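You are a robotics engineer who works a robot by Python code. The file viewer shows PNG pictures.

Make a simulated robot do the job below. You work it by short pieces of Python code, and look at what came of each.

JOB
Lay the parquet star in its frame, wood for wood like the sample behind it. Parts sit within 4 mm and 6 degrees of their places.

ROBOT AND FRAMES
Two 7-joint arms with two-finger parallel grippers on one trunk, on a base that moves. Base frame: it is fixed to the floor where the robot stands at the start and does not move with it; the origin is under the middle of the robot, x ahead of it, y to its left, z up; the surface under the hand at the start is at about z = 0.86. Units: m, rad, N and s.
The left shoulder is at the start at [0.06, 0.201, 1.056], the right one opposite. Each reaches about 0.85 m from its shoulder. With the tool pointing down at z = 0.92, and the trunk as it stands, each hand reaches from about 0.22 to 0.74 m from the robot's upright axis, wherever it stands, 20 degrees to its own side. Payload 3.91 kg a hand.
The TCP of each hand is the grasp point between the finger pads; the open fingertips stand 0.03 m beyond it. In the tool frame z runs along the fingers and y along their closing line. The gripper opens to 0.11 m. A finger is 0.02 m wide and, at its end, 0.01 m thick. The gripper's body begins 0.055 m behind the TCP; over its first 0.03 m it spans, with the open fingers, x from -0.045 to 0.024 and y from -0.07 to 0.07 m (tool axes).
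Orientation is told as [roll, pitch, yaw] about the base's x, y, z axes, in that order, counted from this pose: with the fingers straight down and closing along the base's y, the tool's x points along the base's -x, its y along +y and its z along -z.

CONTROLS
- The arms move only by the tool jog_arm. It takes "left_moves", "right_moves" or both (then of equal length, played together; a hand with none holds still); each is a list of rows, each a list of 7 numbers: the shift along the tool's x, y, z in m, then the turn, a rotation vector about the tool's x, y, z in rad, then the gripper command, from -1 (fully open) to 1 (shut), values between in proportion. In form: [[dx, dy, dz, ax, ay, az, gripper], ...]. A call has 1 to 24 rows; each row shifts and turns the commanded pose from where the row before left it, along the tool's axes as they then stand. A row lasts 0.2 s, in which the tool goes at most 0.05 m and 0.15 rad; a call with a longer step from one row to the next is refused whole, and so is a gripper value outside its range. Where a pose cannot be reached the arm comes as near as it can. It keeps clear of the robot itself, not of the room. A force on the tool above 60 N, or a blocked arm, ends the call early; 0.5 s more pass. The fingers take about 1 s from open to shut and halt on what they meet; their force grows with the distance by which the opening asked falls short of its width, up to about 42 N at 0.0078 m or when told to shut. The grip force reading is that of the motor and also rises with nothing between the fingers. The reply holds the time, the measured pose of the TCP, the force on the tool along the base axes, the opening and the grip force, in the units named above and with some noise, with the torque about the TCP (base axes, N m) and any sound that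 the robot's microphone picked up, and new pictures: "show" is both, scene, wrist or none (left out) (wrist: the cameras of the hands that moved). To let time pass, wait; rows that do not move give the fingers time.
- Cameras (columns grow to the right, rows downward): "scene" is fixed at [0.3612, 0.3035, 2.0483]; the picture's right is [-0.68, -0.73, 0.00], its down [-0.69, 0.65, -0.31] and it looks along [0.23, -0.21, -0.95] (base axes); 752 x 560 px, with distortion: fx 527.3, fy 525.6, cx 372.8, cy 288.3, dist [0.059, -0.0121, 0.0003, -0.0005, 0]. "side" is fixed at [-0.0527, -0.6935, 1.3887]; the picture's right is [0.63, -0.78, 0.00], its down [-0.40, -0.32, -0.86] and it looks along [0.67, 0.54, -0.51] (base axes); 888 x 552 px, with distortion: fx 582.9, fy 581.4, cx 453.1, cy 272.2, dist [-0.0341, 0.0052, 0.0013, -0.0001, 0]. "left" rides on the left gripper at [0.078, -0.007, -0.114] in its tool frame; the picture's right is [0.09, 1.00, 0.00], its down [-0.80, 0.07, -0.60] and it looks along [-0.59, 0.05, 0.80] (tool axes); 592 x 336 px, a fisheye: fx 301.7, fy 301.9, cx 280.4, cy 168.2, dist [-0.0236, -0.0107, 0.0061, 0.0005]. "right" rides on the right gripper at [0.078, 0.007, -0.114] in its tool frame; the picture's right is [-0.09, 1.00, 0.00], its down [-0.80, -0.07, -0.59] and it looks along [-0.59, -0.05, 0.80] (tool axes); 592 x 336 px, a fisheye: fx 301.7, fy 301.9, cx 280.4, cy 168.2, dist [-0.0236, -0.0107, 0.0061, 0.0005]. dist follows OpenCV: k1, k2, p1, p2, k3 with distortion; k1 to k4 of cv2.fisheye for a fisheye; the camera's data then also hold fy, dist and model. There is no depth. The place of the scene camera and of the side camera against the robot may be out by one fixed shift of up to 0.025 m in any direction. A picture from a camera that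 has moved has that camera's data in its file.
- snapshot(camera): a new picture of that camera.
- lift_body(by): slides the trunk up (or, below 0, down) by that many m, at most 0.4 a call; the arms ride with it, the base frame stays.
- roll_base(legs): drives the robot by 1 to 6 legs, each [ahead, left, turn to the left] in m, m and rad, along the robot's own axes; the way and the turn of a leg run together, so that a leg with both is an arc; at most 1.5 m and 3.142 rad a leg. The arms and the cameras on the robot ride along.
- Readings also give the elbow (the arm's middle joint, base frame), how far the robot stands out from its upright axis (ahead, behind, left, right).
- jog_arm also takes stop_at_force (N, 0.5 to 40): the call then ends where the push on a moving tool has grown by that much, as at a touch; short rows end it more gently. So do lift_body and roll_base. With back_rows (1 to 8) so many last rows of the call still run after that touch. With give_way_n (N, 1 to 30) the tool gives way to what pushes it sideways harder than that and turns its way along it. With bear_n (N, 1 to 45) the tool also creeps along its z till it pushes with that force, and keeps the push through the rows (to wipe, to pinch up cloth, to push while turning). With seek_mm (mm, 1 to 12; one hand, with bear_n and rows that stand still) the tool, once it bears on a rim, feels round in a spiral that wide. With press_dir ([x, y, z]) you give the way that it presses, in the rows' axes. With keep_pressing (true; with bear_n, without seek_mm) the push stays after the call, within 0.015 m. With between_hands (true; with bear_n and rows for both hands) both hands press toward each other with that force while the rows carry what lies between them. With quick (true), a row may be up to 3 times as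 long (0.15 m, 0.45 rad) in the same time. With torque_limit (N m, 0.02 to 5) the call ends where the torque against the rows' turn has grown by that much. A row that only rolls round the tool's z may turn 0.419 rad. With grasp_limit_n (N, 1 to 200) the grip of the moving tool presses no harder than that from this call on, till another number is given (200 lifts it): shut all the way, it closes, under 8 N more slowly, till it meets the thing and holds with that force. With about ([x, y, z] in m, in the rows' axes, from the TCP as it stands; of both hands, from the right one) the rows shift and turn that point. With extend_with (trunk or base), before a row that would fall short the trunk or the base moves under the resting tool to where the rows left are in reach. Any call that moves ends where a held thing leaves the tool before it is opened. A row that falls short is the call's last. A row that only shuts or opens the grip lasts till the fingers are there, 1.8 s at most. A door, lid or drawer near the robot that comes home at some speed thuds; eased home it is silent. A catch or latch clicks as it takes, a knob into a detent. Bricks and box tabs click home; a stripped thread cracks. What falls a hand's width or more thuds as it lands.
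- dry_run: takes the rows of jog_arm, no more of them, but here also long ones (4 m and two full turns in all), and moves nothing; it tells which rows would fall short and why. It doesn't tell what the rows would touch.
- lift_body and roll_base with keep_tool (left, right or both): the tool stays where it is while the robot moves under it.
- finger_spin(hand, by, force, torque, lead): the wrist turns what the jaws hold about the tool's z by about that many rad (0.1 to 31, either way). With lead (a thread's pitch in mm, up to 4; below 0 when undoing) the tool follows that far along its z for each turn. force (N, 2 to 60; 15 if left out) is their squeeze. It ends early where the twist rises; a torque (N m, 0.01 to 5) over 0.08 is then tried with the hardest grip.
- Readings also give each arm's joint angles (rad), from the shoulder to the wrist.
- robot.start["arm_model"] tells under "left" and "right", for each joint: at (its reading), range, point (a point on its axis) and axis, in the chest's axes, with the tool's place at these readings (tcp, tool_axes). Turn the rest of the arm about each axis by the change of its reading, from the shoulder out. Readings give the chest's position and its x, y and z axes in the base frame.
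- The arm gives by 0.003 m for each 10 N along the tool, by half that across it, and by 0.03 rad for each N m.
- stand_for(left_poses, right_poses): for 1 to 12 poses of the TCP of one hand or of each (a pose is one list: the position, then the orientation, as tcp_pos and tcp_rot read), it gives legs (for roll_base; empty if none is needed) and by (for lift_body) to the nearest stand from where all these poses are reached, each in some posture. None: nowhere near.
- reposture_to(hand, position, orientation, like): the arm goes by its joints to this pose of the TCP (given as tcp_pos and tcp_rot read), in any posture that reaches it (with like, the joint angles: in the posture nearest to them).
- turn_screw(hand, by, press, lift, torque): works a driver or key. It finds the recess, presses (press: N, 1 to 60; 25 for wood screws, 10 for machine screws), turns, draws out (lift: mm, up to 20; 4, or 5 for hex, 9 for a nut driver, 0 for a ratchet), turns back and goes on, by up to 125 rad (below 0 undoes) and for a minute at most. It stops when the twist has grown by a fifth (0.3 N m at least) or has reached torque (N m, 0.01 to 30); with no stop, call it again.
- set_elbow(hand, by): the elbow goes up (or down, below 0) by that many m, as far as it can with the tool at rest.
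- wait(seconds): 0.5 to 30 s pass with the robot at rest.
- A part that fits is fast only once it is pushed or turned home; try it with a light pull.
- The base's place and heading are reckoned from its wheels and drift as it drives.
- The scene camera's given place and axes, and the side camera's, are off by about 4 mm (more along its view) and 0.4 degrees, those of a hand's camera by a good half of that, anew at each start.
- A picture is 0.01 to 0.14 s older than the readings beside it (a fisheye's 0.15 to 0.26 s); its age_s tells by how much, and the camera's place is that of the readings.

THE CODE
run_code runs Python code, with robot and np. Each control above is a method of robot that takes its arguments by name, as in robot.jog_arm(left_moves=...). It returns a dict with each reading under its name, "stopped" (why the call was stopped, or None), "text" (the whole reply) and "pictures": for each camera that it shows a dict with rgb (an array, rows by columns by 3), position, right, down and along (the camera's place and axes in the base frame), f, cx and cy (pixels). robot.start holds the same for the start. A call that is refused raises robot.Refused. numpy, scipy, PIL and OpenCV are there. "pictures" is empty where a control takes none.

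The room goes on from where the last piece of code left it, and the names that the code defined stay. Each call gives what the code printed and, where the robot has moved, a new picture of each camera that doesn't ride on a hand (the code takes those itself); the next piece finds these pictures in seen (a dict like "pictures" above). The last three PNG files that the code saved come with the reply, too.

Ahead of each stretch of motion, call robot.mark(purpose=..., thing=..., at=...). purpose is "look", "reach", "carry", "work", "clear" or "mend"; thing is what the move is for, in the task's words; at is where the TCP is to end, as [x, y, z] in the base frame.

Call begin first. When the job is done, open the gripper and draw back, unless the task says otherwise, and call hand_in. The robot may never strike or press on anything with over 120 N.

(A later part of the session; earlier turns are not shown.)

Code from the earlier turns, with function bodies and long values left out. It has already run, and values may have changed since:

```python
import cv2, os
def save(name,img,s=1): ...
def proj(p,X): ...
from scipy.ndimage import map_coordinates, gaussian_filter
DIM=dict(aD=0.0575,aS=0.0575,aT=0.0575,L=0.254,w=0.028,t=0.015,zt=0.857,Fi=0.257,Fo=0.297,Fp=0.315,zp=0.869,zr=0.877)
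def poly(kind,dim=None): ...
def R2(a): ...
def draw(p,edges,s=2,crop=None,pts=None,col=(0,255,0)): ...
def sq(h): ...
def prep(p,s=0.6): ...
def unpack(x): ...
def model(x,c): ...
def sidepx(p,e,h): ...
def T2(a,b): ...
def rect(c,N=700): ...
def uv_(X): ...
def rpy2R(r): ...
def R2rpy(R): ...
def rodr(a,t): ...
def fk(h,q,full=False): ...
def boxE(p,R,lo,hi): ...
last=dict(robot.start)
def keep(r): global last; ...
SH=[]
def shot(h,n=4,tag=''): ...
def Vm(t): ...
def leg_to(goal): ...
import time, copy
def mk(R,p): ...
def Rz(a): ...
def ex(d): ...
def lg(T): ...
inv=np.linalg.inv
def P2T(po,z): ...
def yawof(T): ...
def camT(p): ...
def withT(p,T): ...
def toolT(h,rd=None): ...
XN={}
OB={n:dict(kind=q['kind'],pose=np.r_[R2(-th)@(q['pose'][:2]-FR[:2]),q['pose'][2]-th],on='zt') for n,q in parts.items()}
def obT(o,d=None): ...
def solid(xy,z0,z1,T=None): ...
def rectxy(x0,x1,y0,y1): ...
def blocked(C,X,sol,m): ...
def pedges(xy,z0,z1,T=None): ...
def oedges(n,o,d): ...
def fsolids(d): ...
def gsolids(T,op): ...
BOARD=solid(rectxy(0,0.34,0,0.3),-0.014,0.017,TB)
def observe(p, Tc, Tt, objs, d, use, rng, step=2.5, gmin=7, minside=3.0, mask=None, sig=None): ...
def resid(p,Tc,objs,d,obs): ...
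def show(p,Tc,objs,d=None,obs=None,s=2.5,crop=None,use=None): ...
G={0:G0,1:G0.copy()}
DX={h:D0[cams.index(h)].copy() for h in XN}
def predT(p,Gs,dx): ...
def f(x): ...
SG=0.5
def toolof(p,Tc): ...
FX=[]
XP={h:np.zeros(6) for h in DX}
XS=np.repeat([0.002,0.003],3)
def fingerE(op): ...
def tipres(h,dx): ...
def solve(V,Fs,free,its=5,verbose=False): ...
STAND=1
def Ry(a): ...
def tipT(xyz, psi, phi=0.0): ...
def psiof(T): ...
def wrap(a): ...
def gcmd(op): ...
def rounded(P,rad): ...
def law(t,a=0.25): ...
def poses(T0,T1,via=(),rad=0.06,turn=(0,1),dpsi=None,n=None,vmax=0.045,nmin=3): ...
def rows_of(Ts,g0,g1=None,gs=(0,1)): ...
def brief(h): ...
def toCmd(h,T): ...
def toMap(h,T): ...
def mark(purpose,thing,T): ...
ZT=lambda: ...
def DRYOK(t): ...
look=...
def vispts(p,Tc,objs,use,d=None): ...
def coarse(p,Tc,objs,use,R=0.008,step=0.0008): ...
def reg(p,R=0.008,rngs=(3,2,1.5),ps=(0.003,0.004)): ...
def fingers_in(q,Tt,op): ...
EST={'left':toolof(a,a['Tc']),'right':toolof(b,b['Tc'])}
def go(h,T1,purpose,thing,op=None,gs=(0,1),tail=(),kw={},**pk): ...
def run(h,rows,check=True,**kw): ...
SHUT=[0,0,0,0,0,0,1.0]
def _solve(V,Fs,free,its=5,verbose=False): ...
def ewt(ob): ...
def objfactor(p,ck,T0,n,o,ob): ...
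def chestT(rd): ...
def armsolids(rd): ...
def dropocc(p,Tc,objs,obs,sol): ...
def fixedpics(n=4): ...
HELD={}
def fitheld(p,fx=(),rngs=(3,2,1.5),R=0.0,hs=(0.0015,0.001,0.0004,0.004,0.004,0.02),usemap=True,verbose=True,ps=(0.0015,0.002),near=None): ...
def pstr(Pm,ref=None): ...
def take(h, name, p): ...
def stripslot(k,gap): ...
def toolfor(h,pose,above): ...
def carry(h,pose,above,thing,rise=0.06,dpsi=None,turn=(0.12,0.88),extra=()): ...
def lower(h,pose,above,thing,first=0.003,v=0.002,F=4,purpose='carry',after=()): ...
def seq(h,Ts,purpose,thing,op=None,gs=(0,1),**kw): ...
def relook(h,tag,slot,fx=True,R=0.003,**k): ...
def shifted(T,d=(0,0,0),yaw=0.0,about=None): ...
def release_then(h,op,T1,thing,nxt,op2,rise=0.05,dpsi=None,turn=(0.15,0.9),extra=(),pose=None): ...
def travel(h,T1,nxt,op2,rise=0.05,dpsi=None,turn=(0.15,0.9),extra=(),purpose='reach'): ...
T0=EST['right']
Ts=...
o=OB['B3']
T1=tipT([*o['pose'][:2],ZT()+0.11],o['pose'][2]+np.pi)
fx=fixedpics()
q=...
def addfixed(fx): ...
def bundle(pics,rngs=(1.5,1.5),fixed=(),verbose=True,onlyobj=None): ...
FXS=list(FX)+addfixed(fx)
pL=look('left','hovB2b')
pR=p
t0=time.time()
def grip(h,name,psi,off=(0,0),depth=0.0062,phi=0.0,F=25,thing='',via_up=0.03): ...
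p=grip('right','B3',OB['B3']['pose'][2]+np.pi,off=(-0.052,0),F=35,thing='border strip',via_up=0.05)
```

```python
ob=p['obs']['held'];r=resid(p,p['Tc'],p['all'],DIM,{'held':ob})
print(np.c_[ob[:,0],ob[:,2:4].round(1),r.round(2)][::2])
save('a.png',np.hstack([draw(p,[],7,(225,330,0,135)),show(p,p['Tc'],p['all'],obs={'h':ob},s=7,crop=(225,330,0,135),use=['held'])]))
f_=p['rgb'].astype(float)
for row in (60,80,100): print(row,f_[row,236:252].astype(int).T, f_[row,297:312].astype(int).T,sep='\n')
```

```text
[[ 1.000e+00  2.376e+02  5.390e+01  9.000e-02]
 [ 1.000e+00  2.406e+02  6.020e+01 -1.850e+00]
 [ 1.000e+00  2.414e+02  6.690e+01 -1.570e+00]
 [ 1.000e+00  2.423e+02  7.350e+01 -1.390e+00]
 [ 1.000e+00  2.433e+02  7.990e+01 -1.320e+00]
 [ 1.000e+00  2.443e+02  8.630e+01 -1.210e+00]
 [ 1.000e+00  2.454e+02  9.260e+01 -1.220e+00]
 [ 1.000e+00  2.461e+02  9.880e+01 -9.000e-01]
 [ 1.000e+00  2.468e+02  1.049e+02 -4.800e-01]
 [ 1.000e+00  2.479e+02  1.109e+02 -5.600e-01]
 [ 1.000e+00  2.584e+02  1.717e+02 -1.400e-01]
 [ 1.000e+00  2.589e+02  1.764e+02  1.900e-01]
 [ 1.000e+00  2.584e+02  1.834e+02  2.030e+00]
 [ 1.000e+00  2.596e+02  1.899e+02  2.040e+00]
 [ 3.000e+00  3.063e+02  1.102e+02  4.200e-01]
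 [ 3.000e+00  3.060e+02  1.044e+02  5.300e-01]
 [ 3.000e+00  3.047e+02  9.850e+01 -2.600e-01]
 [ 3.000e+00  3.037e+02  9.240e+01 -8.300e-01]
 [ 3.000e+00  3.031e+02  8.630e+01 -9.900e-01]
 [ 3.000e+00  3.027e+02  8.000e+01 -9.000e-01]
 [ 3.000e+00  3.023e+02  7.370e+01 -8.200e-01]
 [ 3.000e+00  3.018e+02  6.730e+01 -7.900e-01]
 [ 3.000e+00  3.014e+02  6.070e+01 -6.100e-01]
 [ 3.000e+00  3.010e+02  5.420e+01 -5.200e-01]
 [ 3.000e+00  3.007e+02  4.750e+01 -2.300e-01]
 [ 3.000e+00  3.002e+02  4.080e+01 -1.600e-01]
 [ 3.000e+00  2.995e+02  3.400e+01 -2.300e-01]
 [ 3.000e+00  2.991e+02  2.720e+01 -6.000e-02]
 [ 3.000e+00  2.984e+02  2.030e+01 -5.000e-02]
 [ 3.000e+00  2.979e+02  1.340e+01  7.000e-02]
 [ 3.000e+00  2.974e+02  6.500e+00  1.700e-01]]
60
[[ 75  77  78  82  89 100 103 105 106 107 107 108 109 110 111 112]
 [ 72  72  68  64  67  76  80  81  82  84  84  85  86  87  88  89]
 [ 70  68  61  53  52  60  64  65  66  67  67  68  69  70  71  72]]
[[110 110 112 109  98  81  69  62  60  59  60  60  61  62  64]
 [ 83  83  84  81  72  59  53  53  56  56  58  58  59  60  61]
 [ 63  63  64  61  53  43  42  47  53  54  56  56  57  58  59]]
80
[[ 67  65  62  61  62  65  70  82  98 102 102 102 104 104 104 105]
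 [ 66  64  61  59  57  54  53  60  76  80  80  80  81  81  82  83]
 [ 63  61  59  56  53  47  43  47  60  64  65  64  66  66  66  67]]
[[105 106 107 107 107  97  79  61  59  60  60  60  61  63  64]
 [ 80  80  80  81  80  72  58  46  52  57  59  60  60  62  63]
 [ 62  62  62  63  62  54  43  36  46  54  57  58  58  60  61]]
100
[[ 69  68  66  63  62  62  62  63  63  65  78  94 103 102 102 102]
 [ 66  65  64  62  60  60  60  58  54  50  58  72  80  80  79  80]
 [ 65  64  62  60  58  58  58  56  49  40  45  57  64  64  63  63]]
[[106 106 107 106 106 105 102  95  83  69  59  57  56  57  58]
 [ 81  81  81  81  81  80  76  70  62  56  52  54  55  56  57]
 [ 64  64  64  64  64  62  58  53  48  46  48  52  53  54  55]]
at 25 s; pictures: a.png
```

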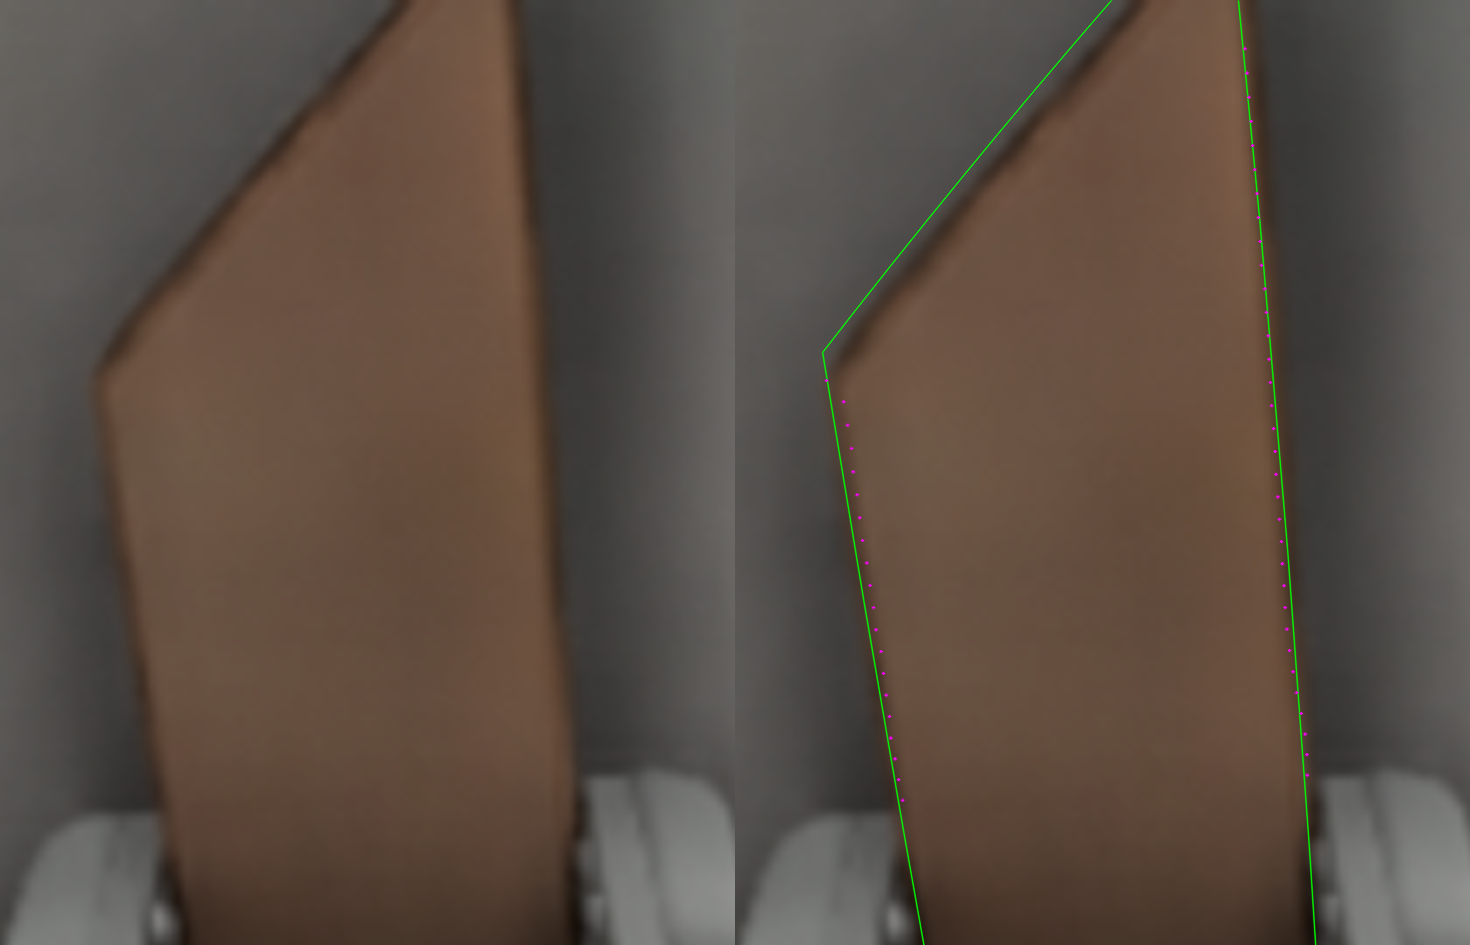

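```python
BEV=0.0005
def peak(g,oo,w):
    n=len(g);pk=np.zeros_like(g,bool);pk[:,1:-1]=(g[:,1:-1]>=g[:,2:])&(g[:,1:-1]>g[:,:-2])&(g[:,1:-1]>0)
    k=np.argmax(np.where(pk,g*w,0),1);i=np.arange(n);ok=pk[i,k];k=np.clip(k,1,len(oo)-2)
    den=g[i,k-1]-2*g[i,k]+g[i,k+1];off=oo[k]+0.125*(g[i,k-1]-g[i,k+1])/np.where(np.abs(den)<1e-9,-1,den)
    return off,np.where(ok,g[i,k],0)
def inside(X,sol,m=0.0): return ((X@sol[0].T)<=sol[1]+m).all(1)
def observe(p,Tc,Tt,objs,d,use,rng,step=2.5,gmin=6,minside=None,mask=None,sig=None):
    q=withT(p,Tc);C=Tc[:3,3]
    if 'im' not in p: p['im']=prep(p,0.5)
    img=p['im'];Hh,W=img.shape[:2]
    sol={n:solid(poly(o['kind'],d),0,d['t'],obT(o,d)) for n,o in objs.items()};cen={n:obT(o,d)[:3,3] for n,o in objs.items()}
    fs=fsolids(d);gs=gsolids(Tt,p['rd'][p['hand']+'_opening']) if Tt is not None else []
    out={};o_=np.arange(-rng-3,rng+3.01,0.25);oo=o_[2:-2]
    for n in use:
        A,B=oedges(n,objs.get(n),d);k=len(A)//2 if n!='F' else 4;L=[]
        nb=[n2 for n2 in sol if n2!=n and (n=='F' or np.linalg.norm(cen[n2]-cen[n])<0.3)]
        for i in range(len(A)):
            top=(i//k)%2==0;a,b=A[i],B[i];hv=(a-A[i+k]) if top else (A[i-k]-a);up=hv/np.linalg.norm(hv)
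            no=np.cross(b-a,up);no/=np.linalg.norm(no);face=no@(C-a)>0
            if not top and not face: continue
            if (Tc[:3,2]@(a-C))<0.01 and (Tc[:3,2]@(b-C))<0.01: continue
            ss=np.linspace(0,1,25);w=proj(q,a+(b-a)*ss[:,None]);cl=np.r_[0,np.cumsum(np.linalg.norm(np.diff(w,axis=0),axis=1))]
            if cl[-1]<9: continue
            s=np.interp(np.arange(3.5,cl[-1]-3.4,step),cl,ss);X=a+(b-a)*s[:,None];uv=proj(q,X)
            ok=(uv[:,0]>4)&(uv[:,0]<W-5)&(uv[:,1]>4)&(uv[:,1]<Hh-5)&((X-C)@Tc[:3,2]>0.02)
            if Tt is not None: ok&=np.hypot(uv[:,0]-p['cx'],uv[:,1]-p['cy'])<300
            if not ok.any(): continue
            s,X,uv=s[ok],X[ok],uv[ok];ok=np.ones(len(s),bool)
            Xs=X+(C-X)/np.linalg.norm(C-X,axis=1)[:,None]*0.002
            for n2 in nb: ok&=~blocked(C,Xs,sol[n2],-0.0002 if abs(cen[n2][2]+d['t']-X[0,2])<0.001 else 0.0018)
            for s2 in fs: ok&=~blocked(C,Xs,s2,-0.0003)
            for s2 in gs: ok&=~blocked(C,X,s2,0.002)
            ok&=~blocked(C,X,BOARD,0.004)
            if mask is not None: u=uv.round().astype(int);ok&=mask[u[:,1],u[:,0]]>0
            if not ok.any(): continue
            s,X,uv=s[ok],X[ok],uv[ok]
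            t=proj(q,X+(b-a)*1e-3)-uv;t/=np.linalg.norm(t,axis=1)[:,None];nr=np.c_[t[:,1],-t[:,0]]
            off=lambda v:((proj(q,X+v)-uv)*nr).sum(1)
            nr*=np.sign(off(no*1e-3))[:,None]
            prof=0
            for kk in (-1,0,1):
                Gd=uv[:,None]+nr[:,None]*o_[None,:,None]+t[:,None]*kk
                prof=prof+np.stack([map_coordinates(img[...,c],[Gd[...,1],Gd[...,0]],order=3,prefilter=False,mode='nearest') for c in range(3)],-1)/3
            dp=prof[:,4:]-prof[:,:-4];mag=np.linalg.norm(dp,axis=-1)
            win=lambda c:np.exp(-0.5*((oo[None]-c[:,None])/(0.8*rng))**2)*(np.abs(oo[None]-c[:,None])<=rng+0.5)
            near=np.zeros(len(s),bool)
            for n2 in nb: near|=inside(X+no*0.003-up*0.002,sol[n2])|inside(X+no*0.0015-up*0.002,sol[n2])
            if top:
                ci=prof[:,:5].mean(1);ci/=np.linalg.norm(ci,axis=1)[:,None]+1e-9;gsn=(dp*ci[:,None]).sum(-1)
                e_in=off(-no*BEV);e_out=np.maximum(e_in,np.maximum(off(-up*BEV),off(-hv+up*BEV) if face else -9));zone=e_out-e_in
                o1,g1=peak(-gsn,oo,win(e_in));o2,g2=peak(gsn,oo,win(e_out));o3,g3=peak(mag,oo,win((e_in+e_out)/2))
                thin=(zone<0.45)&~near;outer=~thin&~near&(zone<2.5)&(g2>1.4*g1)
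                dev=np.where(thin,o3-(e_in+e_out)/2,np.where(outer,o2-e_out,o1-e_in));g=np.where(thin,g3,np.where(outer,g2,g1))
                ty=np.where(thin,3,np.where(outer,4,np.where(near,5,0 if face else 1)));good=g>gmin
            else:
                e=off(up*BEV);zone=e-off(hv-no*BEV);o3,g3=peak(mag,oo,win(e));dev=o3-e;good=(g3>2.2*gmin)&(zone>3.5)&~near;ty=np.full(len(s),2)
            for j in np.where(good)[0]: L.append((i,s[j],*(uv[j]+nr[j]*dev[j]),*nr[j],ty[j]))
        if L: out[n]=np.array(L)
    return out
def ewt(ob):
    i=ob[:,0].astype(int);n=np.bincount(i)[i];return np.where(ob[:,6]==2,0.25,1.0)*1.5/(1+0.12*n)
def bias(pics):
    R_={}
    for p in pics:
        objs=p.get('all') or {n:OB[n] for n in p['objs']}
        for n,ob in p['obs'].items():
            r=resid(p,p['Tc'],objs if n=='held' else OB,DIM,{n:ob});kind='F' if n=='F' else (n[0] if n!='held' else 'held')
            for ty in range(6): R_.setdefault((kind,ty),[]).extend(r[ob[:,6]==ty])
    print({k:(round(float(np.median(v)),2),len(v)) for k,v in sorted(R_.items()) if len(v)>30})
pg=p;t0=time.time();bundle(FXS+SH,(2,1.5,1.5));print(time.time()-t0);bias(SH)
print('B4p',(OB['B4p']['pose']-stripslot('right',0))*1e3,bundle.sd['B4p']*1e3)
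take('right','B3',pg)
Pm=fitheld(pg,rngs=(4,3,2,1.5),hs=(0.002,0.002,0.0003,0.002,0.002,0.04),ps=(0.0007,0.0015));print(pstr(Pm,OB['B3']['pose']),HELD['right']['H'][:3,3]*1e3)
save('a.png',show(pg,pg['Tc'],pg['all'],obs=pg['obs'],s=2.5))
```

```text
15350 0.20366988782302503 {'aD': (58.62, 0.09), 'aS': (58.5, 0.11), 'aT': (59.28, 0.11), 'L': (258.75, 0.28), 'w': (29.77, 0.07), 't': (15.85, 0.08), 'zt': (858.14, 0.51), 'Fi': (259.02, 0.22), 'Fo': (299.67, 0.24), 'Fp': (319.84, 0.25), 'zp': (869.41, 0.51), 'zr': (877.22, 0.5)}
left [-0.31 -0.12  6.34 -2.74 -0.   -8.36] [0.24 0.25 0.46 0.83 0.82 0.91]
right [ 0.16 -2.07  0.97 -2.64  1.6  -0.55] [0.25 0.24 0.49 0.58 0.69 0.81]
0 [ 0.538  0.081 -0.267]
1 [ 0.5383  0.0809 -0.2633]
right lift [ 0.2  0.4 -0.1 -0.5  0.6  0. ]
left stand1 [ 2.6  0.1  0.6 -0.3 -0.5 -0.5]
right stand1 [ 2.3  0.5  0.7 -0.3 -0.2  0.3]
left hovB2 [-1.2 -0.7 -0.7  0.6  0.8 -0.3]
right hovB4 [-1.  -0.5  2.1 -0.  -1.1  0.1]
right gripB4 [-0.3 -0.4 -0.   0.1 -0.1 -0. ]
right overB4 [ 1.2 -0.6 -0.9 -0.2  0.1 -0.7]
right downB4 [-1.  -1.4 -0.9 -0.7  0.1 -0.5]
right downB4b [-1.4 -0.9 -0.4 -0.4  2.   0.9]
right hovB3 [-0.3 -0.3 -0.5  0.4  0.7  1.2]
left hovB2b [-0.4 -0.4 -1.   0.4  0.5 -0.4]
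right gripB3 [ 0.5  0.3 -0.   2.  -1.9 -1.9]
45.88536524772644
{('B', 0): (-0.08, 937), ('B', 1): (0.53, 392), ('B', 2): (-0.13, 602), ('B', 3): (-0.14, 1177), ('F', 0): (-0.07, 1283), ('F', 1): (0.0, 154), ('F', 2): (0.19, 415), ('F', 3): (0.03, 1949), ('F', 4): (-0.01, 189), ('F', 5): (-0.14, 98), ('K', 0): (-0.04, 280), ('K', 2): (0.09, 246), ('K', 3): (-0.0, 267), ('R', 0): (-0.03, 145), ('R', 2): (0.5, 104), ('R', 3): (0.0, 136), ('S', 0): (-0.07, 248), ('S', 2): (0.08, 140), ('S', 3): (-0.02, 248), ('T', 0): (-0.09, 383), ('T', 1): (0.17, 31), ('T', 2): (0.65, 273), ('T', 3): (-0.0, 355), ('X', 0): (-0.19, 131), ('X', 2): (0.2, 91), ('X', 3): (-0.09, 119)}
B4p [ 0.36245307  1.15777642 -3.51766769] [0.44119707 0.19119485 2.56536793]
gripB3 cam [0.4 0.2 0.2] [-0.5  2.  -0.5] held d [-2.31  0.37  0.25] [ -0.1  -1.  -23. ] sd [0.16 0.32 0.29 2.   1.97 3.36] n {'F': 411, 'K4': 109, 'T1': 75, 'B4p': 128, 'held': 120} med 0.27
xy [2.35 0.55] mm yaw 22.6 mrad, -11.6 over floor, tilt [1.1 0.3] [-54.27094717   1.32019989  37.95171695]
at 25 s; pictures: a.png
```

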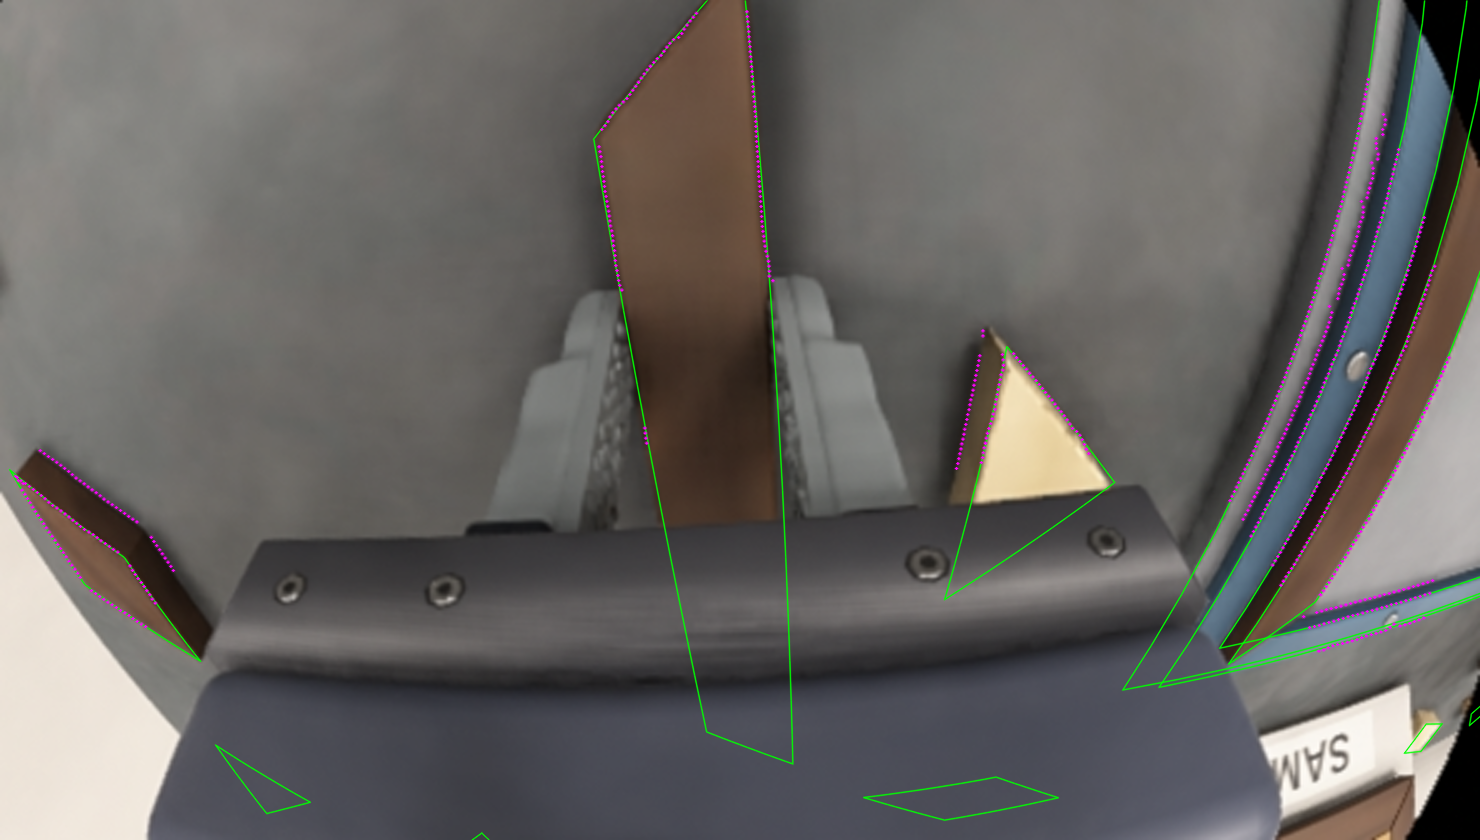

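```python
byt={p['tag']:p for p in SH}
a_=byt['overB4'];b_=byt['hovB3'];c_=byt['hovB2b']
def nn(p,cr,s): return cv2.resize(p['rgb'][cr[2]:cr[3],cr[0]:cr[1]],None,fx=s,fy=s,interpolation=cv2.INTER_NEAREST)
save('a.png',np.vstack([np.hstack([nn(a_,(225,320,20,70),10),nn(b_,(325,410,30,80),10)]),np.hstack([nn(c_,(250,345,20,70),10),nn(c_,(365,450,20,70),10)])]))
for p in (a_,pg):
    q=withT(p,p['Tc']);Tt=toolof(p,p['Tc'])
    ys=np.arange(-0.019,0.0191,0.00025);plt=[]
    for xr in ((0.015,0.025),(0.025,0.035),(0.035,0.045)):
        xs=np.linspace(*xr,20);X=np.stack(list(np.meshgrid(xs,ys,indexing='ij'))+[np.full((20,len(ys)),0.0235)],-1)@Tt[:3,:3].T+Tt[:3,3]
        uv=proj(q,X);pr=np.stack([map_coordinates(p['rgb'][...,c].astype(float),[uv[...,1],uv[...,0]],order=1) for c in range(3)],-1).mean(0)
        Y=pr@[0.299,0.587,0.114];Cr=pr[:,0]-pr[:,2]
        print(p['tag'],xr);print(' y ',(ys[8:30]*1e3).round(2));print(' Y ',Y[8:30].round().astype(int));print(' C ',Cr[8:30].round().astype(int))
        print(' y ',(ys[-30:-8]*1e3).round(2));print(' Y ',Y[-30:-8].round().astype(int));print(' C ',Cr[-30:-8].round().astype(int))
```

```text
overB4 (0.015, 0.025)
 y  [-17.   -16.75 -16.5  -16.25 -16.   -15.75 -15.5  -15.25 -15.   -14.75
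 -14.5  -14.25 -14.   -13.75 -13.5  -13.25 -13.   -12.75 -12.5  -12.25
 -12.   -11.75]
 Y  [67 66 65 64 64 64 63 63 62 63 66 71 77 83 88 90 91 91 90 90 89 89]
 C  [-27 -26 -26 -25 -23 -20 -15  -7   2  13  24  33  40  46  49  51  51  52
  51  51  51  51]
 y  [11.75 12.   12.25 12.5  12.75 13.   13.25 13.5  13.75 14.   14.25 14.5
 14.75 15.   15.25 15.5  15.75 16.   16.25 16.5  16.75 17.  ]
 Y  [ 80  80  81  81  81  80  77  73  70  68  71  78  86  94  98 100 100 100
 100 100 100 100]
 C  [45 45 46 46 47 47 47 46 44 40 34 27 20 13  8  5  3  2  2  2  2  2]
overB4 (0.025, 0.035)
 y  [-17.   -16.75 -16.5  -16.25 -16.   -15.75 -15.5  -15.25 -15.   -14.75
 -14.5  -14.25 -14.   -13.75 -13.5  -13.25 -13.   -12.75 -12.5  -12.25
 -12.   -11.75]
 Y  [71 71 70 70 70 69 68 67 65 63 64 69 77 84 89 91 92 91 91 91 90 90]
 C  [-27 -27 -26 -25 -23 -20 -15  -7   3  14  25  35  43  48  51  53  53  53
  53  53  53  52]
 y  [11.75 12.   12.25 12.5  12.75 13.   13.25 13.5  13.75 14.   14.25 14.5
 14.75 15.   15.25 15.5  15.75 16.   16.25 16.5  16.75 17.  ]
 Y  [ 88  88  89  89  88  86  82  76  69  65  66  76  88  97 103 106 106 106
 105 105 106 106]
 C  [47 47 47 48 48 47 46 44 40 35 28 21 15 10  6  3  2  1  1  1  2  2]
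overB4 (0.035, 0.045)
 y  [-17.   -16.75 -16.5  -16.25 -16.   -15.75 -15.5  -15.25 -15.   -14.75
 -14.5  -14.25 -14.   -13.75 -13.5  -13.25 -13.   -12.75 -12.5  -12.25
 -12.   -11.75]
 Y  [77 75 74 73 72 71 70 70 70 71 73 77 85 92 96 98 99 98 97 97 96 96]
 C  [-28 -27 -27 -26 -24 -20 -13  -4   7  19  31  41  48  53  55  56  56  56
  56  55  55  55]
 y  [11.75 12.   12.25 12.5  12.75 13.   13.25 13.5  13.75 14.   14.25 14.5
 14.75 15.   15.25 15.5  15.75 16.   16.25 16.5  16.75 17.  ]
 Y  [ 94  94  94  94  93  91  87  81  74  69  70  77  90 102 107 109 109 109
 108 108 109 109]
 C  [49 49 49 49 49 49 48 47 43 38 32 24 17 11  7  4  3  2  2  2  2  2]
gripB3 (0.015, 0.025)
 y  [-17.   -16.75 -16.5  -16.25 -16.   -15.75 -15.5  -15.25 -15.   -14.75
 -14.5  -14.25 -14.   -13.75 -13.5  -13.25 -13.   -12.75 -12.5  -12.25
 -12.   -11.75]
 Y  [57 56 56 55 55 54 53 53 55 60 67 74 78 81 82 83 83 83 82 83 83 83]
 C  [ 4  4  5  6  9 12 17 22 27 31 35 37 38 39 39 39 39 39 39 39 39 39]
 y  [11.75 12.   12.25 12.5  12.75 13.   13.25 13.5  13.75 14.   14.25 14.5
 14.75 15.   15.25 15.5  15.75 16.   16.25 16.5  16.75 17.  ]
 Y  [86 86 86 85 84 82 79 75 71 67 63 59 57 55 55 56 56 56 56 57 57 58]
 C  [43 43 44 44 45 45 44 42 39 35 29 23 17 12  8  5  4  3  3  3  3  3]
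gripB3 (0.025, 0.035)
 y  [-17.   -16.75 -16.5  -16.25 -16.   -15.75 -15.5  -15.25 -15.   -14.75
 -14.5  -14.25 -14.   -13.75 -13.5  -13.25 -13.   -12.75 -12.5  -12.25
 -12.   -11.75]
 Y  [62 62 61 61 60 60 59 60 62 66 72 78 82 84 85 85 85 85 86 86 86 86]
 C  [ 4  4  5  7 10 14 19 25 30 34 37 38 39 39 39 38 38 39 39 38 38 38]
 y  [11.75 12.   12.25 12.5  12.75 13.   13.25 13.5  13.75 14.   14.25 14.5
 14.75 15.   15.25 15.5  15.75 16.   16.25 16.5  16.75 17.  ]
 Y  [87 87 87 86 84 81 75 68 61 55 53 54 56 57 58 59 59 59 60 60 60 61]
 C  [45 45 45 46 45 45 43 39 35 29 23 17 11  8  5  4  3  3  3  3  3  3]
gripB3 (0.035, 0.045)
 y  [-17.   -16.75 -16.5  -16.25 -16.   -15.75 -15.5  -15.25 -15.   -14.75
 -14.5  -14.25 -14.   -13.75 -13.5  -13.25 -13.   -12.75 -12.5  -12.25
 -12.   -11.75]
 Y  [72 71 71 70 69 68 66 66 67 71 76 81 85 87 88 88 88 88 89 89 89 89]
 C  [ 4  5  5  7 10 15 20 26 31 35 38 39 39 39 39 39 39 39 39 39 39 39]
 y  [11.75 12.   12.25 12.5  12.75 13.   13.25 13.5  13.75 14.   14.25 14.5
 14.75 15.   15.25 15.5  15.75 16.   16.25 16.5  16.75 17.  ]
 Y  [89 89 89 89 87 83 77 70 64 59 56 54 55 56 57 57 58 58 58 58 59 59]
 C  [47 47 47 48 48 47 45 42 38 32 25 18 13  8  6  4  4  4  4  3  4  4]
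at 25 s; pictures: a.png
```

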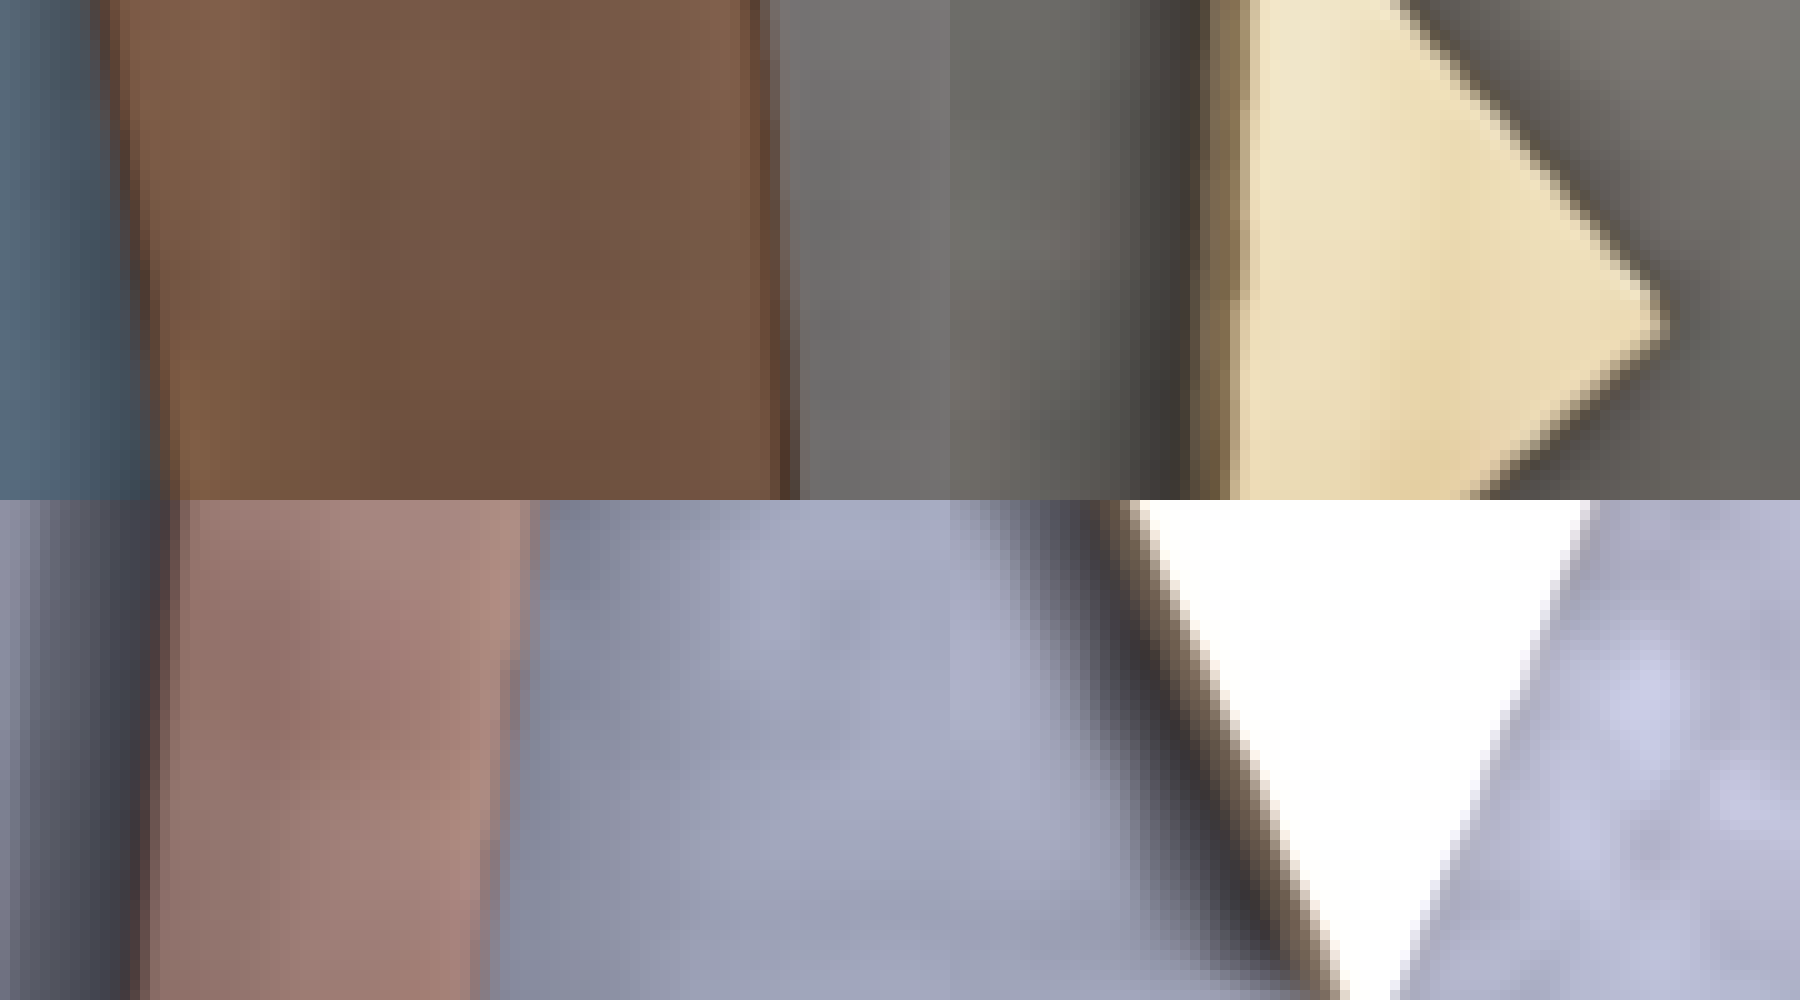

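```python
import inspect
BEV=0.00055
def observe(p,Tc,Tt,objs,d,use,rng,step=2.5,gmin=6,minside=None,mask=None,sig=None):
    q=withT(p,Tc);C=Tc[:3,3]
    if 'im' not in p: p['im']=prep(p,0.5)
    img=p['im'];Hh,W=img.shape[:2]
    sol={n:solid(poly(o['kind'],d),0,d['t'],obT(o,d)) for n,o in objs.items()};cen={n:obT(o,d)[:3,3] for n,o in objs.items()}
    fs=fsolids(d);gs=gsolids(Tt,p['rd'][p['hand']+'_opening']) if Tt is not None else []
    out={};o_=np.arange(-rng-3,rng+3.01,0.25);oo=o_[2:-2]
    for n in use:
        A,B=oedges(n,objs.get(n),d);k=len(A)//2 if n!='F' else 4;L=[]
        nb=[n2 for n2 in sol if n2!=n and (n=='F' or np.linalg.norm(cen[n2]-cen[n])<0.3)]
        for i in range(len(A)):
            top=(i//k)%2==0;a,b=A[i],B[i];hv=(a-A[i+k]) if top else (A[i-k]-a);up=hv/np.linalg.norm(hv)
            no=np.cross(b-a,up);no/=np.linalg.norm(no);face=no@(C-a)>0
            if not top and not face: continue
            if (Tc[:3,2]@(a-C))<0.01 and (Tc[:3,2]@(b-C))<0.01: continue
            ss=np.linspace(0,1,25);w=proj(q,a+(b-a)*ss[:,None]);cl=np.r_[0,np.cumsum(np.linalg.norm(np.diff(w,axis=0),axis=1))]
            if cl[-1]<9: continue
            s=np.interp(np.arange(3.5,cl[-1]-3.4,step),cl,ss);X=a+(b-a)*s[:,None];uv=proj(q,X)
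            ok=(uv[:,0]>4)&(uv[:,0]<W-5)&(uv[:,1]>3)&(uv[:,1]<Hh-5)&((X-C)@Tc[:3,2]>0.02)
            if Tt is not None: ok&=np.hypot(uv[:,0]-p['cx'],uv[:,1]-p['cy'])<300
            if not ok.any(): continue
            s,X,uv=s[ok],X[ok],uv[ok];ok=np.ones(len(s),bool)
            Xs=X+(C-X)/np.linalg.norm(C-X,axis=1)[:,None]*0.002
            for n2 in nb: ok&=~blocked(C,Xs,sol[n2],-0.0002 if abs(cen[n2][2]+d['t']-X[0,2])<0.001 else 0.0018)
            for s2 in fs: ok&=~blocked(C,Xs,s2,-0.0003)
            for s2 in gs: ok&=~blocked(C,X,s2,0.003)
            ok&=~blocked(C,X,BOARD,0.004)
            if mask is not None: u=uv.round().astype(int);ok&=mask[u[:,1],u[:,0]]>0
            if not ok.any(): continue
            s,X,uv=s[ok],X[ok],uv[ok]
            t=proj(q,X+(b-a)*1e-3)-uv;t/=np.linalg.norm(t,axis=1)[:,None];nr=np.c_[t[:,1],-t[:,0]]
            off=lambda v:((proj(q,X+v)-uv)*nr).sum(1)
            nr*=np.sign(off(no*1e-3))[:,None]
            prof=0
            for kk in (-1,0,1):
                Gd=uv[:,None]+nr[:,None]*o_[None,:,None]+t[:,None]*kk
                prof=prof+np.stack([map_coordinates(img[...,c],[Gd[...,1],Gd[...,0]],order=3,prefilter=False,mode='nearest') for c in range(3)],-1)/3
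            dp=prof[:,4:]-prof[:,:-4];mag=np.linalg.norm(dp,axis=-1)
            win=lambda c:np.exp(-0.5*((oo[None]-c[:,None])/(0.8*rng))**2)*(np.abs(oo[None]-c[:,None])<=rng+0.5)
            near=np.zeros(len(s),bool)
            for n2 in nb: near|=inside(X+no*0.004-up*0.002,sol[n2])|inside(X+no*0.002-up*0.002,sol[n2])
            if top:
                ci=prof[:,:5].mean(1);ci/=np.linalg.norm(ci,axis=1)[:,None]+1e-9;gsn=(dp*ci[:,None]).sum(-1)
                e_in=off(-no*BEV);e_ch=np.maximum(e_in,off(-up*BEV));e_out=np.maximum(e_ch,off(-hv+up*BEV) if face else -9);e_mid=(e_in+e_ch)/2
                Yl=dp@np.array([0.299,0.587,0.114]);cg=np.hypot(dp[...,0]-Yl,dp[...,2]-Yl)
                o1,g1=peak(-gsn,oo,win(e_mid));o2,g2=peak(cg,oo,win(e_ch));o3,g3=peak(mag,oo,win(e_mid))
                side=e_out-e_ch;wide=(side>1.5)|near;thin=~wide&(e_out-e_in<0.45);strong=~wide&~thin&(g1>45)
                dev=np.where(wide|strong,o1-e_mid,np.where(thin,o3-e_mid,o2-(e_ch+0.5*side)))
                good=np.where(wide|strong,g1>gmin,np.where(thin,g3>gmin,g2>4))
                ty=np.where(near,5,np.where(wide,0,np.where(thin,3,np.where(strong,4,1))))
            else:
                e=off(up*BEV);zone=e-off(hv-no*BEV);o3,g3=peak(mag,oo,win(e));dev=o3-e;good=(g3>2.2*gmin)&(zone>3.5)&~near;ty=np.full(len(s),2)
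            for j in np.where(good)[0]: L.append((i,s[j],*(uv[j]+nr[j]*dev[j]),*nr[j],ty[j]))
        if L: out[n]=np.array(L)
    return out
DIM.update(aD=0.0576,aS=0.0578,aT=0.0575,L=0.2577,w=0.0293,t=0.016)
pg['held']=('B',pg['held'][1])
t0=time.time();bundle(FXS+SH,(2,1.5,1.5));print(time.time()-t0);bias(SH)
print('B4p',(OB['B4p']['pose']-stripslot('right',0))*1e3,bundle.sd['B4p']*1e3)
take('right','B3',pg)
Pm=fitheld(pg,rngs=(4,3,2,1.5),hs=(0.002,0.002,0.0003,0.002,0.002,0.04),ps=(0.0007,0.0015));print(pstr(Pm,OB['B3']['pose']),HELD['right']['H'].round(4))
save('a.png',show(pg,pg['Tc'],pg['all'],obs=pg['obs'],s=2.5))
```

```text
14973 0.16503990711186495 {'aD': (58.16, 0.09), 'aS': (58.16, 0.11), 'aT': (58.68, 0.12), 'L': (258.12, 0.28), 'w': (29.62, 0.06), 't': (16.34, 0.08), 'zt': (858.02, 0.51), 'Fi': (259.23, 0.22), 'Fo': (299.2, 0.24), 'Fp': (319.54, 0.25), 'zp': (869.62, 0.51), 'zr': (877.51, 0.5)}
left [-0.21 -0.28  6.36 -3.6  -0.66 -8.35] [0.24 0.25 0.46 0.85 0.82 0.91]
right [ 0.19 -2.1   0.95 -2.97  1.37 -0.19] [0.25 0.24 0.49 0.58 0.69 0.81]
0 [ 0.5384  0.0809 -0.2672]
1 [ 0.5386  0.0809 -0.2636]
right lift [ 0.3  0.5 -0.  -0.4  0.4 -0. ]
left stand1 [ 2.6  0.1  0.6 -0.4  0.1 -0.3]
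right stand1 [ 2.3  0.4  0.7 -0.4 -0.2  0.2]
left hovB2 [-1.2 -0.7 -0.7  0.6  0.4 -0.6]
right hovB4 [-1.1 -0.6  2.2 -0.1 -0.8  0.1]
right gripB4 [-0.3 -0.4  0.   0.2 -0.   0.1]
right overB4 [ 1.2 -0.5 -0.9 -0.2 -0.  -0.7]
right downB4 [-0.9 -1.3 -0.9 -0.5 -0.2 -0.4]
right downB4b [-1.4 -0.8 -0.5 -0.4  1.7  1.2]
right hovB3 [-0.5 -0.3 -0.5  0.3  0.9  1.3]
left hovB2b [-0.3 -0.4 -1.   0.4 -0.1 -0.6]
right gripB3 [ 0.3  0.3 -0.2  2.  -1.7 -2. ]
37.66910934448242
{('B', 0): (-0.03, 865), ('B', 1): (0.08, 495), ('B', 2): (-0.12, 594), ('B', 3): (-0.08, 1123), ('F', 0): (-0.08, 1017), ('F', 1): (0.16, 437), ('F', 2): (-0.01, 405), ('F', 3): (0.01, 1900), ('F', 4): (0.03, 55), ('F', 5): (-0.07, 85), ('K', 0): (-0.02, 261), ('K', 2): (0.05, 236), ('K', 3): (0.01, 251), ('R', 0): (-0.03, 128), ('R', 2): (0.4, 96), ('R', 3): (0.01, 125), ('S', 0): (-0.05, 208), ('S', 2): (0.04, 131), ('S', 3): (-0.0, 224), ('T', 0): (-0.06, 311), ('T', 2): (0.61, 263), ('T', 3): (0.02, 353), ('T', 4): (-0.14, 79), ('X', 0): (-0.17, 129), ('X', 2): (0.19, 93), ('X', 3): (-0.09, 119)}
B4p [-0.06031737  0.8442639  -2.4219459 ] [0.43505332 0.18733812 2.48311619]
gripB3 cam [0.3 0.1 0.2] [-0.4  1.7 -0.1] held d [-2.04 -0.73  0.13] [ -0.1  -0.5 -12.8] sd [0.15 0.29 0.27 2.   1.92 3.08] n {'F': 390, 'K4': 100, 'T1': 65, 'B4p': 124, 'held': 119} med 0.15
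xy [ 2.13 -0.58] mm yaw 12.7 mrad, -11.8 over floor, tilt [1.2 0.2] [[ 1.00e+00 -8.70e-03  4.20e-03 -5.42e-02]
 [-8.70e-03 -1.00e+00 -1.70e-03  3.00e-04]
 [ 4.20e-03  1.60e-03 -1.00e+00  3.81e-02]
 [ 0.00e+00  0.00e+00  0.00e+00  1.00e+00]]
at 25 s; pictures: a.png
```

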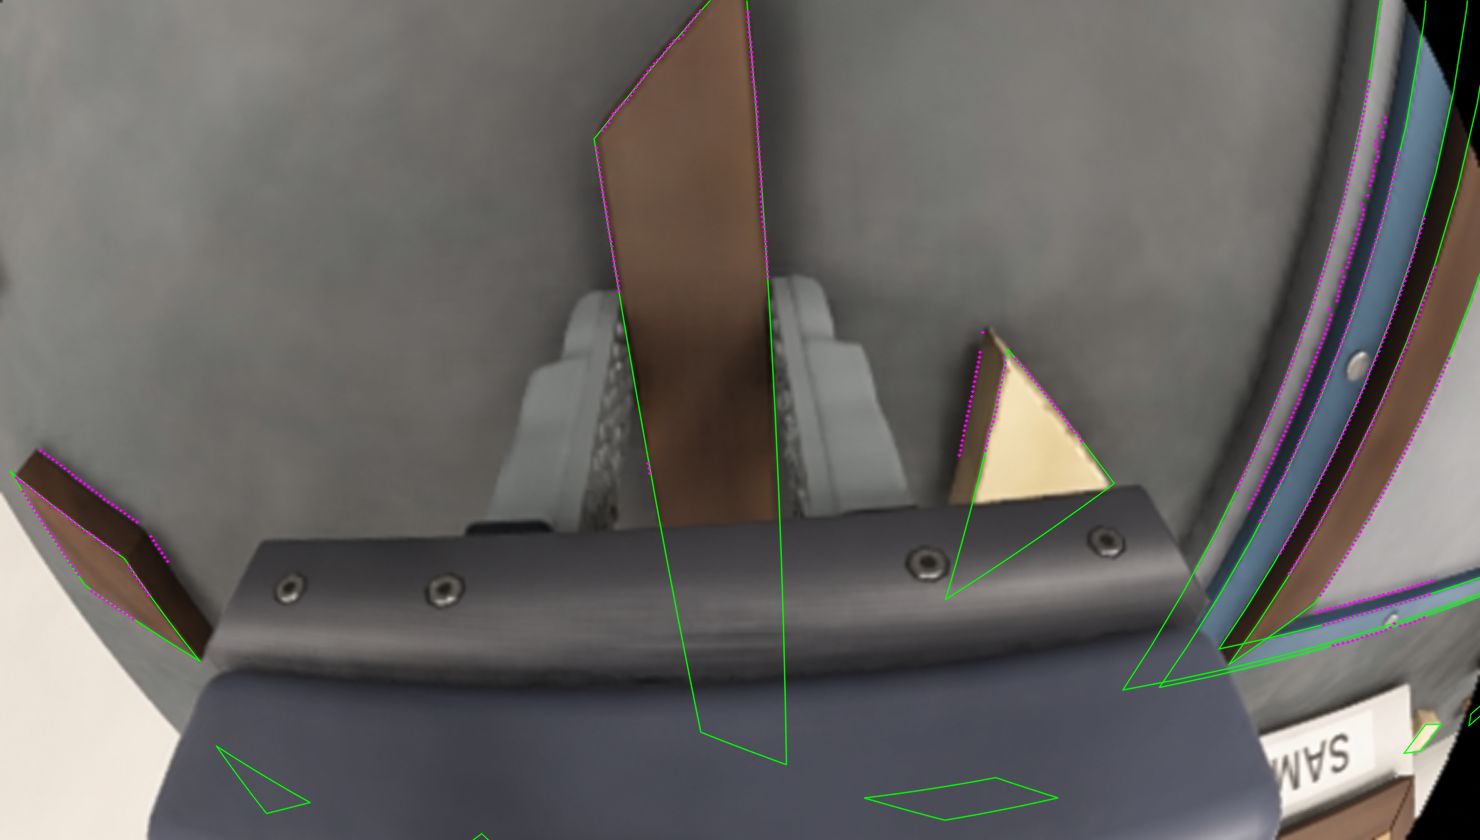

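```python
f2=fixedpics(6)
def fitobj(pics,n,o,sol=None,rngs=(2.5,1.5,1.5),others=None):
    o=dict(o);o['pose']=o['pose'].copy();p0=o['pose'].copy()
    for rng in rngs:
        Fs=[];V={'p':o['pose'].copy()}
        for q in pics:
            objs={k:OB[k] for k in (q.get('objs') or [])};objs[n]=o
            if 'held' in q and 'hand' in q and q['held'] is not None and others is None: objs['held']=dict(kind=q['held'][0],T=toolof(q,q['Tc'])@q['held'][1])
            obs=observe(q,q['Tc'],toolof(q,q['Tc']) if 'hand' in q else None,objs,DIM,[n],rng,step=2,mask=q.get('mask'))
            if 'sol' in q: obs=dropocc(q,q['Tc'],objs,obs,q['sol'])
            if obs: Fs.append((lambda V,q=q,obs=obs:resid(q,q['Tc'],{n:{**o,'pose':V['p']}},DIM,obs)/SG,['p'],1.0,ewt(obs[n])))
        Fs.append((lambda V:(V['p']-p0)/[0.003,0.003,0.05],['p'],0))
        sd_,r=solve(V,Fs,['p']);o['pose']=V['p']
    return o['pose'],sd_['p'],len(r)
addfixed(f2)
for nm,pics in [('side before',[FXS[3]]),('side after',[f2[1]]),('scene before',[FXS[2]]),('scene after',[f2[0]])]+[(p['tag']+p['hand'],[p]) for p in SH if 'B3' in p['obs']]:
    po,sd_,n_=fitobj(pics,'B3',OB['B3']);print(nm,((po-OB['B3']['pose'])*1e3).round(2),(sd_*1e3).round(2),n_)
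A=FXS[3]['rgb'];B=f2[1]['rgb']
save('a.png',np.vstack([np.hstack([nn(q,(365,415,335,360),14),nn(q,(475,525,280,305),14)]) for q in (FXS[3],f2[1])]))
```

```text
side before [-0.48  0.09 -1.51] [0.57 0.21 3.65] 208
side after [ 0.14 -1.25  4.2 ] [0.56 0.2  3.39] 166
scene before [ 1.58  0.46 -1.86] [0.78 0.29 4.67] 93
scene after [ 2.69 -0.67  4.57] [0.79 0.3  4.45] 66
startleft [-1.06 -0.07 -0.73] [0.6  0.22 3.73] 202
startright [0.85 0.02 0.37] [0.53 0.19 3.63] 142
liftleft [-0.96 -0.04  0.16] [0.75 0.24 4.09] 174
liftright [0.79 0.08 1.29] [0.59 0.22 4.01] 127
stand1left [-0.79 -0.07  0.27] [0.86 0.29 4.98] 164
stand1right [ 1.03 -0.1  -2.16] [0.7  0.23 3.86] 119
hovB4right [-0.02  0.15  0.19] [2.99 0.23 2.44] 227
gripB4right [-0.19  0.13  0.87] [0.24 0.21 3.35] 233
overB4right [ 0.55 -0.06  1.16] [0.5  0.29 4.13] 223
downB4right [-0.   -0.04  3.78] [2.99 0.34 4.54] 202
downB4bright [ 0.01 -0.2   1.97] [2.99 0.33 4.51] 193
hovB3right [ 0.26  0.12 -1.45] [0.39 0.11 2.08] 185
at 25 s; pictures: a.png
```

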